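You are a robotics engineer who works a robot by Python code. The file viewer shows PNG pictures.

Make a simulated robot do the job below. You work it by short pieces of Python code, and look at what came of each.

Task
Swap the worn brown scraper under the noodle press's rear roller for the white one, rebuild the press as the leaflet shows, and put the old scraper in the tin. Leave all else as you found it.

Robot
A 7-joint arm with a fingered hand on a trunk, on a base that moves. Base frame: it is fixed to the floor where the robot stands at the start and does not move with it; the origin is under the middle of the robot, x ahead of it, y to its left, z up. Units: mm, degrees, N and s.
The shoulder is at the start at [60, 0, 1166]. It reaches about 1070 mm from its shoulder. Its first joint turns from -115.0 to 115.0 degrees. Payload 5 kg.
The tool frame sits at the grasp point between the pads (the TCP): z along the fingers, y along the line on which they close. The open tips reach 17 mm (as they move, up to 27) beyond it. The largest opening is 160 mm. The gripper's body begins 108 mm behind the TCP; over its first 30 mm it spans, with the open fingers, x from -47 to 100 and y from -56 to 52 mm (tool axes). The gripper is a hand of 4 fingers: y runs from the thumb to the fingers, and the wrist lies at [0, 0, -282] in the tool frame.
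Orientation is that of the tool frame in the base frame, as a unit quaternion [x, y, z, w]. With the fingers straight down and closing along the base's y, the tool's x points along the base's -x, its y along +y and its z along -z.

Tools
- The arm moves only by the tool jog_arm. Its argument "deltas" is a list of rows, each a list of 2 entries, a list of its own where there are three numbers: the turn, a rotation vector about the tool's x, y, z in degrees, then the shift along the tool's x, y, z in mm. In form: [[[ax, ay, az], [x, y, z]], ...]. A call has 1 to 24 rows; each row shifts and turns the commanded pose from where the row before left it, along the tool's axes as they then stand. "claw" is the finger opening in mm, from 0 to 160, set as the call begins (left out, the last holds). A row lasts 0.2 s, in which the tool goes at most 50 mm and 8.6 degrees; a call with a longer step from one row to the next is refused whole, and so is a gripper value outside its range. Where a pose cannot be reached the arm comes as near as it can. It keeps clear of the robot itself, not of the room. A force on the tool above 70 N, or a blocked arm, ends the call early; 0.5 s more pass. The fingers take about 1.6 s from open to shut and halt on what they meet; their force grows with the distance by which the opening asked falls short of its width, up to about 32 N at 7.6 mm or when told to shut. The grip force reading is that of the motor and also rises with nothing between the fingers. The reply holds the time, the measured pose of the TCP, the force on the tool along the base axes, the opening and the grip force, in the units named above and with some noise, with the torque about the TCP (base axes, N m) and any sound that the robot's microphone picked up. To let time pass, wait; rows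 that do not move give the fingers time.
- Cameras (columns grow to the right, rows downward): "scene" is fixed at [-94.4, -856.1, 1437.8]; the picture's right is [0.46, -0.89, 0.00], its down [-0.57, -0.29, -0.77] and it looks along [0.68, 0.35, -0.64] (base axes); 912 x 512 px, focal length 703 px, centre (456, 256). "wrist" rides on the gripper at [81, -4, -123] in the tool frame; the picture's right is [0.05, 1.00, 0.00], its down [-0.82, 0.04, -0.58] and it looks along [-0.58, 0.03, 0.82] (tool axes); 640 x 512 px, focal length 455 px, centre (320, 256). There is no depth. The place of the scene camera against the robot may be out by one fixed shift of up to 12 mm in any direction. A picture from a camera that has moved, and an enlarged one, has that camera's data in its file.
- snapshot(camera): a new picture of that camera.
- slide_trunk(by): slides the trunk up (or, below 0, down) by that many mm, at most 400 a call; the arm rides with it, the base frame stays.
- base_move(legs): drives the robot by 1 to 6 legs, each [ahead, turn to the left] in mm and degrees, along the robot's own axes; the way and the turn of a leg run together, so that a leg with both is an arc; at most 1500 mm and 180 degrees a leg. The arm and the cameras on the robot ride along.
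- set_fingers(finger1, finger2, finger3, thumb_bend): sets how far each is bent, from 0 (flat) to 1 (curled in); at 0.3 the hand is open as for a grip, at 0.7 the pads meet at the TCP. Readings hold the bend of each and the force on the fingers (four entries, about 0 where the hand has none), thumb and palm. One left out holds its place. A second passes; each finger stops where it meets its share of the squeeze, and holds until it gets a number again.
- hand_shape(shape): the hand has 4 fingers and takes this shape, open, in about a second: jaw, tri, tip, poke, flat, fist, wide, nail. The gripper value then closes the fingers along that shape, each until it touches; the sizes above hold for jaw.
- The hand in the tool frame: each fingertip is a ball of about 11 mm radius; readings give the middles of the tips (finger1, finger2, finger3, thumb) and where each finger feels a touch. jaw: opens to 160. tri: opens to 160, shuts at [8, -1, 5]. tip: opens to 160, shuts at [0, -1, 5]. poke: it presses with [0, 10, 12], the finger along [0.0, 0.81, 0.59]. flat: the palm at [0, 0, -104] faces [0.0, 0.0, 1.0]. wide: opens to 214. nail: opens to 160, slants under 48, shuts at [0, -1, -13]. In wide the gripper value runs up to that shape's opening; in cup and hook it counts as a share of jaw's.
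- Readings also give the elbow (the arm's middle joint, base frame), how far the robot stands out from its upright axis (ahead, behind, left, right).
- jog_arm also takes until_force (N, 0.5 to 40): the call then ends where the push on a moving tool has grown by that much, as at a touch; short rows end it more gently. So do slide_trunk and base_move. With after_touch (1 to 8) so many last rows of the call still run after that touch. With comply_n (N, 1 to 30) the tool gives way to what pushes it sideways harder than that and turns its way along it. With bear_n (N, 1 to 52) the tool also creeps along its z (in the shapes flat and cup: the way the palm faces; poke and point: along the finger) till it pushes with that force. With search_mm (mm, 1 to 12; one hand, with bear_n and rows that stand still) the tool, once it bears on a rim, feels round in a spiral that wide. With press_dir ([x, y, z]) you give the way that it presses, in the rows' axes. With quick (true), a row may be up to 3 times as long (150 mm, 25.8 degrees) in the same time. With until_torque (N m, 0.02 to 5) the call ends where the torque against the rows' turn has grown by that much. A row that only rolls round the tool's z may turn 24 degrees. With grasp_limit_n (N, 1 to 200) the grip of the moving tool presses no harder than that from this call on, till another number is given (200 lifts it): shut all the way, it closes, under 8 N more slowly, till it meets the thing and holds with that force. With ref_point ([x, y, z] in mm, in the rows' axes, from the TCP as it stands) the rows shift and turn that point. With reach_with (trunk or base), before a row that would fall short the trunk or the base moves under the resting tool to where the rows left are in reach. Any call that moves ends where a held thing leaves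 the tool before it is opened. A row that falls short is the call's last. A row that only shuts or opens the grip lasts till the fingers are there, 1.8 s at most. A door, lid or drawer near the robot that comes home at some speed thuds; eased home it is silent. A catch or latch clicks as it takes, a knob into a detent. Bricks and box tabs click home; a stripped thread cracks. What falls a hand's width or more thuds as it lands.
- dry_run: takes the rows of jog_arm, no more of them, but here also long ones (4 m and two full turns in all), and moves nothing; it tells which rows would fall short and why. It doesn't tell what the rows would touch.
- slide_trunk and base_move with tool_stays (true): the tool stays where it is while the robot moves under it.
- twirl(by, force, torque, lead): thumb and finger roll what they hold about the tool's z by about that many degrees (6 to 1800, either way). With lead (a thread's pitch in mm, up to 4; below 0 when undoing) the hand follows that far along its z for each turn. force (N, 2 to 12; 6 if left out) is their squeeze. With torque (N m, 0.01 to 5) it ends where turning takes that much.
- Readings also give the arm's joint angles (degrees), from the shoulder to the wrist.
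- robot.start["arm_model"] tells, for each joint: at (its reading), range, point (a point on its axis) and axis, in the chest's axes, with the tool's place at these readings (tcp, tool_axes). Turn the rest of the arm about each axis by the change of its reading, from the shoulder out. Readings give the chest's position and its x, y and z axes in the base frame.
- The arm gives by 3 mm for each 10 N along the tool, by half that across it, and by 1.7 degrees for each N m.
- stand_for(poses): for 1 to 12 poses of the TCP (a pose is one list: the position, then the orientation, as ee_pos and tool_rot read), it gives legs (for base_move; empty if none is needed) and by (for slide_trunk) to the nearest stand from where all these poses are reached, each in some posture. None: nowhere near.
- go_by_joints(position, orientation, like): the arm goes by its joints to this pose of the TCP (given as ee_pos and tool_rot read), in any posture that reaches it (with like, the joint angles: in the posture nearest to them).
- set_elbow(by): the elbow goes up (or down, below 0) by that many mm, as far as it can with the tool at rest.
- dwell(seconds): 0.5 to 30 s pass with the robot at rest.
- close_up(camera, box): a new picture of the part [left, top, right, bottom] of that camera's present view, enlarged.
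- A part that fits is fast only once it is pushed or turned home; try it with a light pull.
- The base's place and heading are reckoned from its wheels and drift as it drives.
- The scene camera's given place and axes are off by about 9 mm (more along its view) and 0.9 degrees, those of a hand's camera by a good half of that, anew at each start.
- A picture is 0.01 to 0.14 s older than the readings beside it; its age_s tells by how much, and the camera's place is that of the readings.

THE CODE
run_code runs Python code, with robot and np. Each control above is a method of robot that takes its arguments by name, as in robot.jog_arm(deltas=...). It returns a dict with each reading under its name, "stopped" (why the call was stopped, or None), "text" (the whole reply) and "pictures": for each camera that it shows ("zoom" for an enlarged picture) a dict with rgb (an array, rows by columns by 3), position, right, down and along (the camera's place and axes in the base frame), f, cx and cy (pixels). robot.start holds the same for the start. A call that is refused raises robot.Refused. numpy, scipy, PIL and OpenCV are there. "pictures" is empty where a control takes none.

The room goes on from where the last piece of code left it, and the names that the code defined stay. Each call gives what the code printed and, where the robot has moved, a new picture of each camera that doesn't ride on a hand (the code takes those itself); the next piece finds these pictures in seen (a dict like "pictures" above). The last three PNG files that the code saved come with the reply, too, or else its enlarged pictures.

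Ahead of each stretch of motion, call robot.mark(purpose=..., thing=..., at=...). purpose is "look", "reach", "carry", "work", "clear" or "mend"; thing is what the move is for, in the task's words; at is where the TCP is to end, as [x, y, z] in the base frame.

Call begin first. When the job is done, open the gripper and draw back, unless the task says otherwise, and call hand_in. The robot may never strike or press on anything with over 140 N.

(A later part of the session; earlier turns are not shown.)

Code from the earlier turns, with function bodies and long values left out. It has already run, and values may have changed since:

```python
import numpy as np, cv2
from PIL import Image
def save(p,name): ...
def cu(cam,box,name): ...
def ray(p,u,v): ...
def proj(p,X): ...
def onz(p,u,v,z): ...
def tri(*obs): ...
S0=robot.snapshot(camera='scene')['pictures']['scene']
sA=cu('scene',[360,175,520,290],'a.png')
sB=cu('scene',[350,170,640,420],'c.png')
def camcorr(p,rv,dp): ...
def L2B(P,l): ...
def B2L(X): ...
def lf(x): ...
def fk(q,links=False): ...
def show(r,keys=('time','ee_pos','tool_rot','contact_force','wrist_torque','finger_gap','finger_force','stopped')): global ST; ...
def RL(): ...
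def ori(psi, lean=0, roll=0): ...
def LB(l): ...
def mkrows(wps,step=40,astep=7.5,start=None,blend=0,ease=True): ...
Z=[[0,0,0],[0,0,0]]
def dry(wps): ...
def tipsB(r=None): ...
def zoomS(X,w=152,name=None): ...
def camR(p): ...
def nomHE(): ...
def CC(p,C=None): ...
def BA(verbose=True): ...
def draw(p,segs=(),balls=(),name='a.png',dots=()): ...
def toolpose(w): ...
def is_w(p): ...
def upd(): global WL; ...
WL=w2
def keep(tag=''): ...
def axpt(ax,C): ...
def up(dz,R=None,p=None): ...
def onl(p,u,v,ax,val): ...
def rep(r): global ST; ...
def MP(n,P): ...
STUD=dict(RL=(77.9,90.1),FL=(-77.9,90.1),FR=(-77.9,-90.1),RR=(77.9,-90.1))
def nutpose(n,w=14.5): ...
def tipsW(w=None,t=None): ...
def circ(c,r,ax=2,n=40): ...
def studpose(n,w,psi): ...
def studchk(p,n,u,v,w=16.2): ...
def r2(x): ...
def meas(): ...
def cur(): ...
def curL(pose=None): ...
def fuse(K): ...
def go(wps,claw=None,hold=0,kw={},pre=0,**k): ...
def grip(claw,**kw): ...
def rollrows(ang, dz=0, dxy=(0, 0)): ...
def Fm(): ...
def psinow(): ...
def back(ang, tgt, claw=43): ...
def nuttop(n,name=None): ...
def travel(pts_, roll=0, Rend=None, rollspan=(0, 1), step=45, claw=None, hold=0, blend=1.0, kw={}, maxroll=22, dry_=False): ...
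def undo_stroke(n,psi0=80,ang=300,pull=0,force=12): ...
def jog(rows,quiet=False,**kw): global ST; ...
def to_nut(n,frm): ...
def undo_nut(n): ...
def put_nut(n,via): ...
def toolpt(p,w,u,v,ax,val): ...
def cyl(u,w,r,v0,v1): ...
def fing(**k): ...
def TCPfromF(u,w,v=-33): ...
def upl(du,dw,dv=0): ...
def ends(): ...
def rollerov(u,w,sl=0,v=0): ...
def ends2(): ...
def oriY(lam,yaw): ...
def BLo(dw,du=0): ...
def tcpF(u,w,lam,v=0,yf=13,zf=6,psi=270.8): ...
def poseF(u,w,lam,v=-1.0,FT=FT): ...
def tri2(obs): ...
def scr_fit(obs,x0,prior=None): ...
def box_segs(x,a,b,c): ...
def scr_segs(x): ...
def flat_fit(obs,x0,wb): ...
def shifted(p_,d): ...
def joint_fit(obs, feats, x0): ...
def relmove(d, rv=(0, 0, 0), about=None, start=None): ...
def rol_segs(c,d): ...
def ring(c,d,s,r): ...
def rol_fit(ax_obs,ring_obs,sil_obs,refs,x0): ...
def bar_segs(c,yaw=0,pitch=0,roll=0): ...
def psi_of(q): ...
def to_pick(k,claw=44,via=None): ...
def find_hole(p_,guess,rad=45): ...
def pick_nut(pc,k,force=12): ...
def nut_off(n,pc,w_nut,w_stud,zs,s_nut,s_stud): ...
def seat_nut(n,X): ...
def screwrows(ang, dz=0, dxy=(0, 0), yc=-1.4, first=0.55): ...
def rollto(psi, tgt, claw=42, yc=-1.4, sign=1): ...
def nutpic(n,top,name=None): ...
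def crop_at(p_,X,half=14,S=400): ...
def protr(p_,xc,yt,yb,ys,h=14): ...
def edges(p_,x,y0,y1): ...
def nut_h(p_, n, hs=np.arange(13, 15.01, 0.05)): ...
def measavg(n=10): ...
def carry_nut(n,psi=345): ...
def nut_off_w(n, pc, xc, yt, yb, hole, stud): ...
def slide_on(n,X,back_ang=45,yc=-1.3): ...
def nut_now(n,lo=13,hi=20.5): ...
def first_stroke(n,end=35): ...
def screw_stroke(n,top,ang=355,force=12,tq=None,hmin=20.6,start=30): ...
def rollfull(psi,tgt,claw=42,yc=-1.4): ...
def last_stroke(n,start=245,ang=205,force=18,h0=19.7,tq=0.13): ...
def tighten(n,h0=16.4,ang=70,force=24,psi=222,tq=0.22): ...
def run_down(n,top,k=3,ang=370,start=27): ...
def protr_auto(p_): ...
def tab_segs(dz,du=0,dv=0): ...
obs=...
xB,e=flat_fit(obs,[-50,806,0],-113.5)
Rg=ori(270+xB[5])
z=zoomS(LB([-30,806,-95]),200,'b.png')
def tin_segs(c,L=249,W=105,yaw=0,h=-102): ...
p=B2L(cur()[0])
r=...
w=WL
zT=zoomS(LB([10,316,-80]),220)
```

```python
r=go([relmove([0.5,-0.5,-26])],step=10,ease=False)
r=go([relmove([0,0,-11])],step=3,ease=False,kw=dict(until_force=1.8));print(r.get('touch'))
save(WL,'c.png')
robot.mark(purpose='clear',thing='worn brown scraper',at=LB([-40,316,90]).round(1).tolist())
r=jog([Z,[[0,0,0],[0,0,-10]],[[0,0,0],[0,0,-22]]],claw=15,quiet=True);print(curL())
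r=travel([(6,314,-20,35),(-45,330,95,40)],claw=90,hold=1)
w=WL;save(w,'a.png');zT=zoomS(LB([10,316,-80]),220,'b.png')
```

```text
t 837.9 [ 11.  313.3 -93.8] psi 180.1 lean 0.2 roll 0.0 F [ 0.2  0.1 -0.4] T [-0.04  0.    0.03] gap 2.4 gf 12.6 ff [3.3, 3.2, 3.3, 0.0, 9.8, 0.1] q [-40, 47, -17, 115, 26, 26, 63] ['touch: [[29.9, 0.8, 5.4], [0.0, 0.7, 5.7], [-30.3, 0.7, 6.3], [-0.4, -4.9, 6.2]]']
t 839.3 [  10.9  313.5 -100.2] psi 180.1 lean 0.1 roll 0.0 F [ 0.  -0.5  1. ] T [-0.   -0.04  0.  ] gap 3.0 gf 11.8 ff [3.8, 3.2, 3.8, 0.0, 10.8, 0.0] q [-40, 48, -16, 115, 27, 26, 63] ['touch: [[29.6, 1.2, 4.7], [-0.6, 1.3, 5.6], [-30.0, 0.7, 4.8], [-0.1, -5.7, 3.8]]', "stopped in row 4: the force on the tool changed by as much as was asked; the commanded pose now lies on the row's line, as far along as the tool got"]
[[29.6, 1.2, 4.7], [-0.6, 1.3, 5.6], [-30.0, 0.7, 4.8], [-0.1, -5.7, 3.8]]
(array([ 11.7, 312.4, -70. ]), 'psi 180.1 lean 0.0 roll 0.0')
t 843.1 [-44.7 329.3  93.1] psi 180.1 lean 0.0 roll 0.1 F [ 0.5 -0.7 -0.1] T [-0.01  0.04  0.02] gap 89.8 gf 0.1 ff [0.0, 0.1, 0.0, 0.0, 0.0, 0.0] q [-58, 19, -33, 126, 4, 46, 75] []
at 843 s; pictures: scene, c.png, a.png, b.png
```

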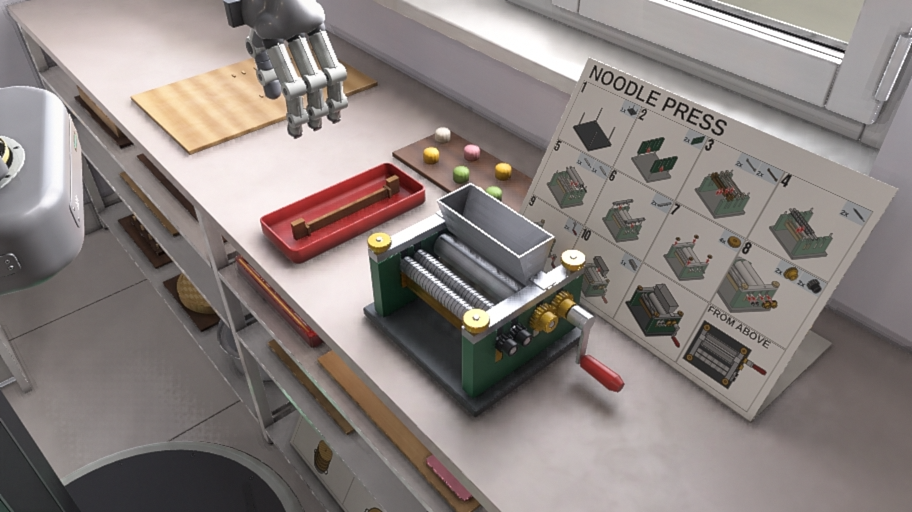

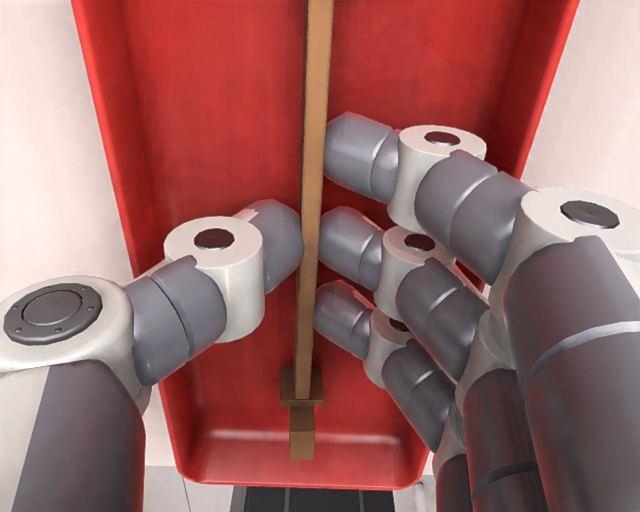

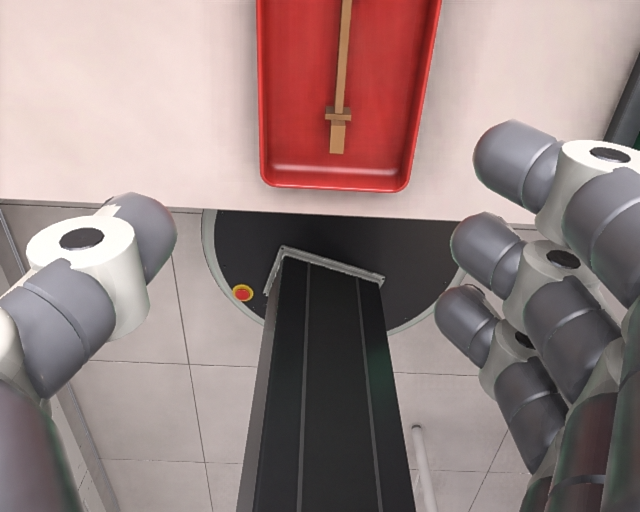

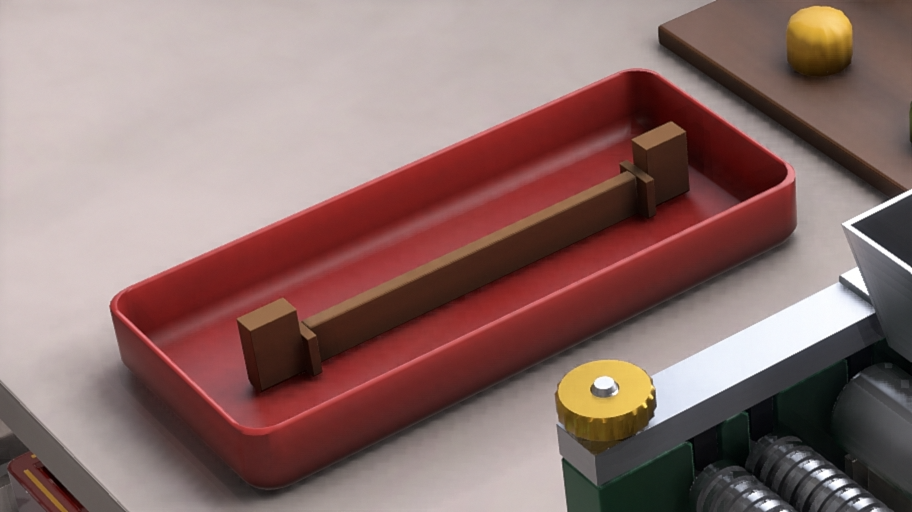

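```python
s=robot.snapshot(camera='scene')['pictures']['scene']
Image.fromarray(np.vstack([np.asarray(S0['rgb']),np.asarray(s['rgb'])]).astype(np.uint8)).save('a.png')
def same_box(p_):
    k=S0['f']/p_['f'];l=S0['cx']-p_['cx']*k;t=S0['cy']-p_['cy']*k;H,W=np.asarray(p_['rgb']).shape[:2];return [l,t,l+W*k,t+H*k]
b=same_box(sA);print(np.round(b,1));zA=robot.close_up(camera='scene',box=[float(x) for x in b])['pictures']['zoom']
A,B=np.asarray(sA['rgb']),np.asarray(zA['rgb']);print(A.shape,B.shape)
Image.fromarray(np.vstack([A,cv2.resize(B.astype(np.uint8),A.shape[1::-1])]).astype(np.uint8)).save('b.png')
zl=robot.close_up(camera='scene',box=[560,215,860,395])['pictures']['zoom'];save(zl,'c.png')
print({k:nut_now(k)[0][1] for k in STUD})
```

```text
[337.6 175.  542.4 290. ]
(512, 912, 3) (512, 912, 3)
{'RL': 18.48, 'FL': 13.98, 'FR': 13.73, 'RR': 13.48}
at 843 s; pictures: a.png, b.png, c.png
```

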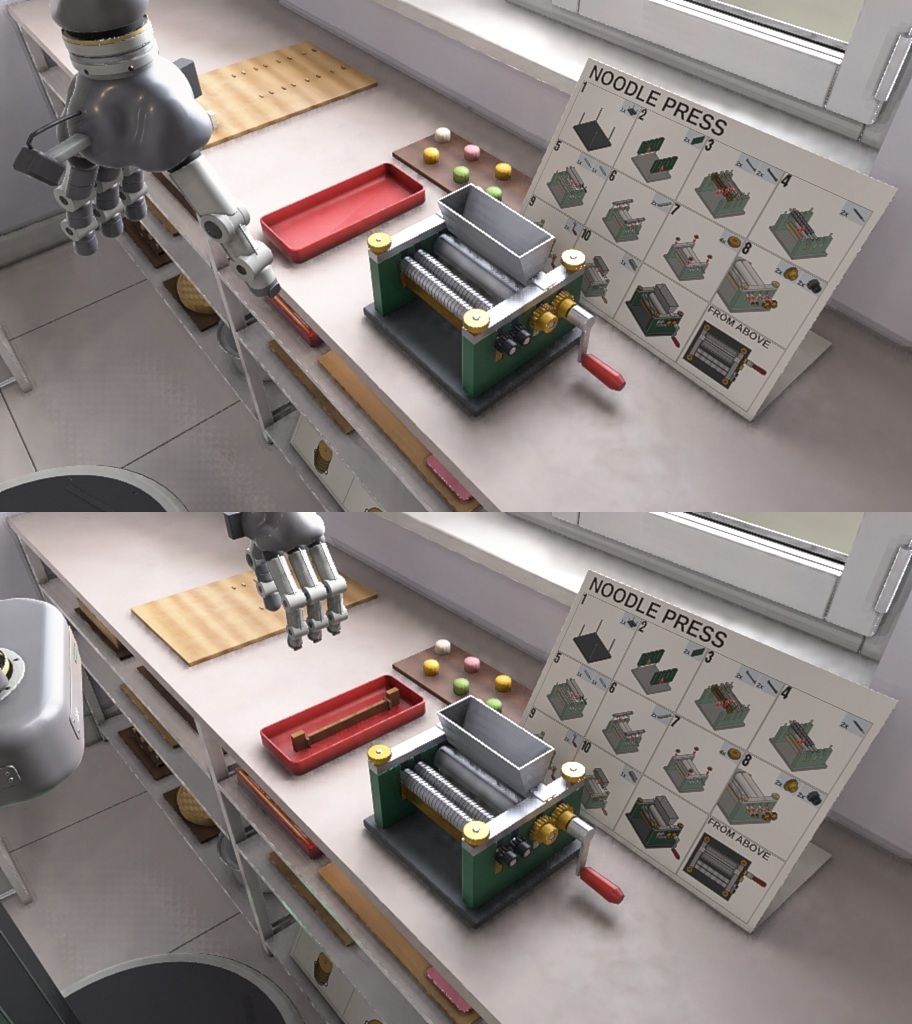

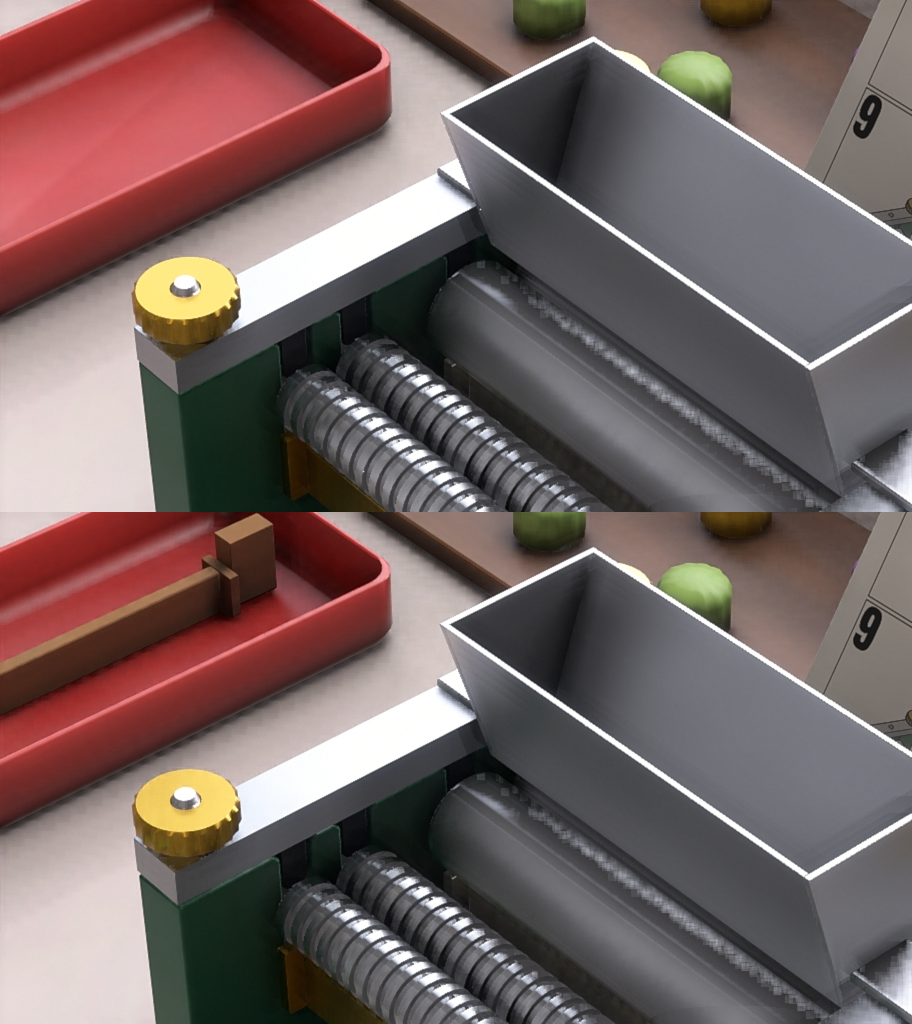

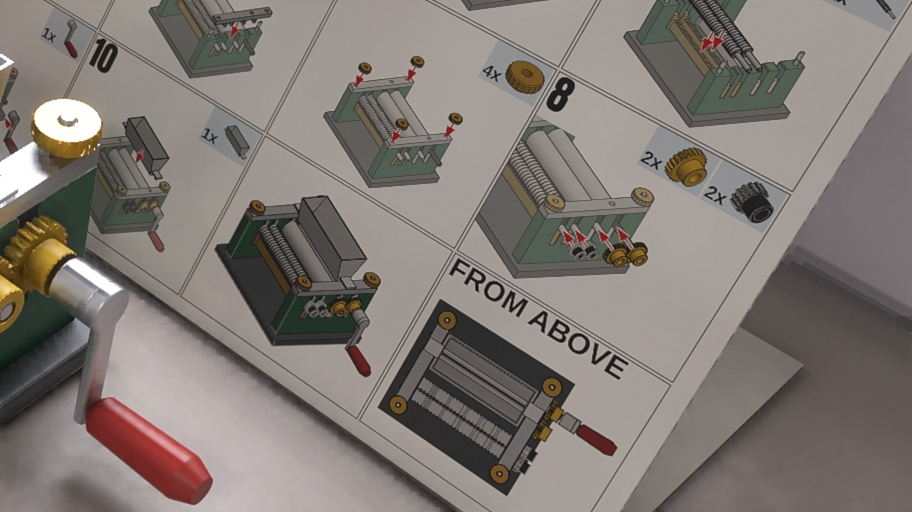

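```python
def pair(p_,name):
    b=same_box(p_);zA=robot.close_up(camera='scene',box=[float(x) for x in b])['pictures']['zoom'];A,B=np.asarray(p_['rgb']),np.asarray(zA['rgb'])
    Image.fromarray(np.vstack([A,cv2.resize(B.astype(np.uint8),A.shape[1::-1])]).astype(np.uint8)).save(name)
for nm in ('sB','s2t','s3z','s1','s2','s3','sT'): print(nm,np.round(same_box(globals()[nm])))
pair(sB,'a.png');z=zoomS(LB([30,-110,-25]),140,'b.png')
```

```text
sB [272. 170. 718. 420.]
s2t [391. 136. 561. 232.]
s3z [390. 187. 590. 299.]
s1 [355. 215. 507. 300.]
s2 [440. 290. 592. 375.]
s3 [490. 235. 642. 320.]
sT [ 65. 170. 475. 400.]
at 843 s; pictures: a.png, b.png
```

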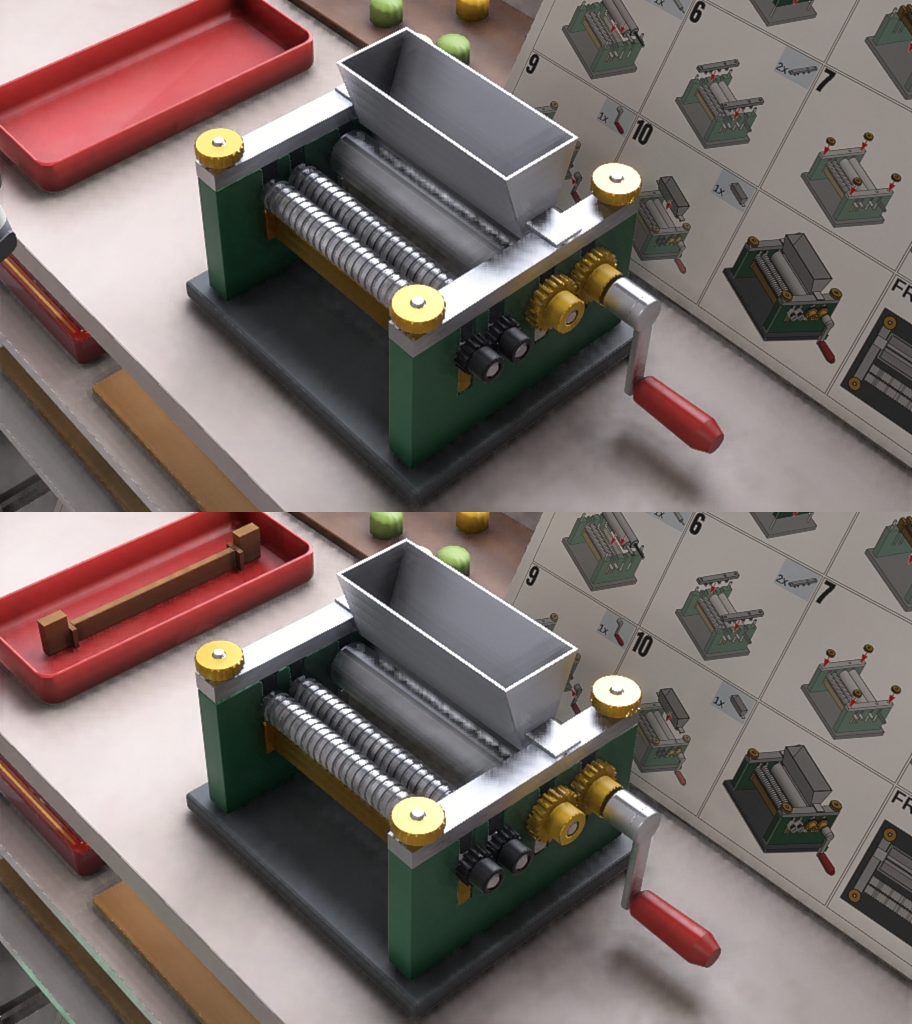

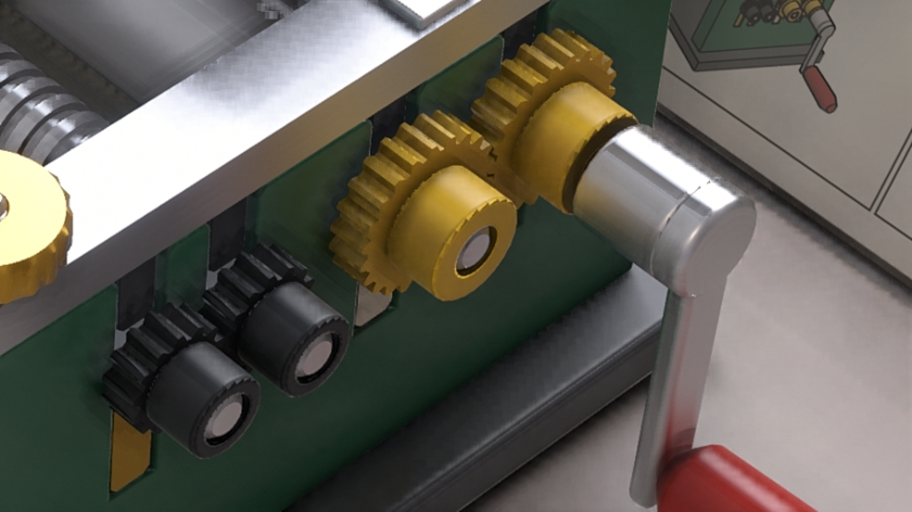

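Request:
hand_in()

```text
Handed in.
```

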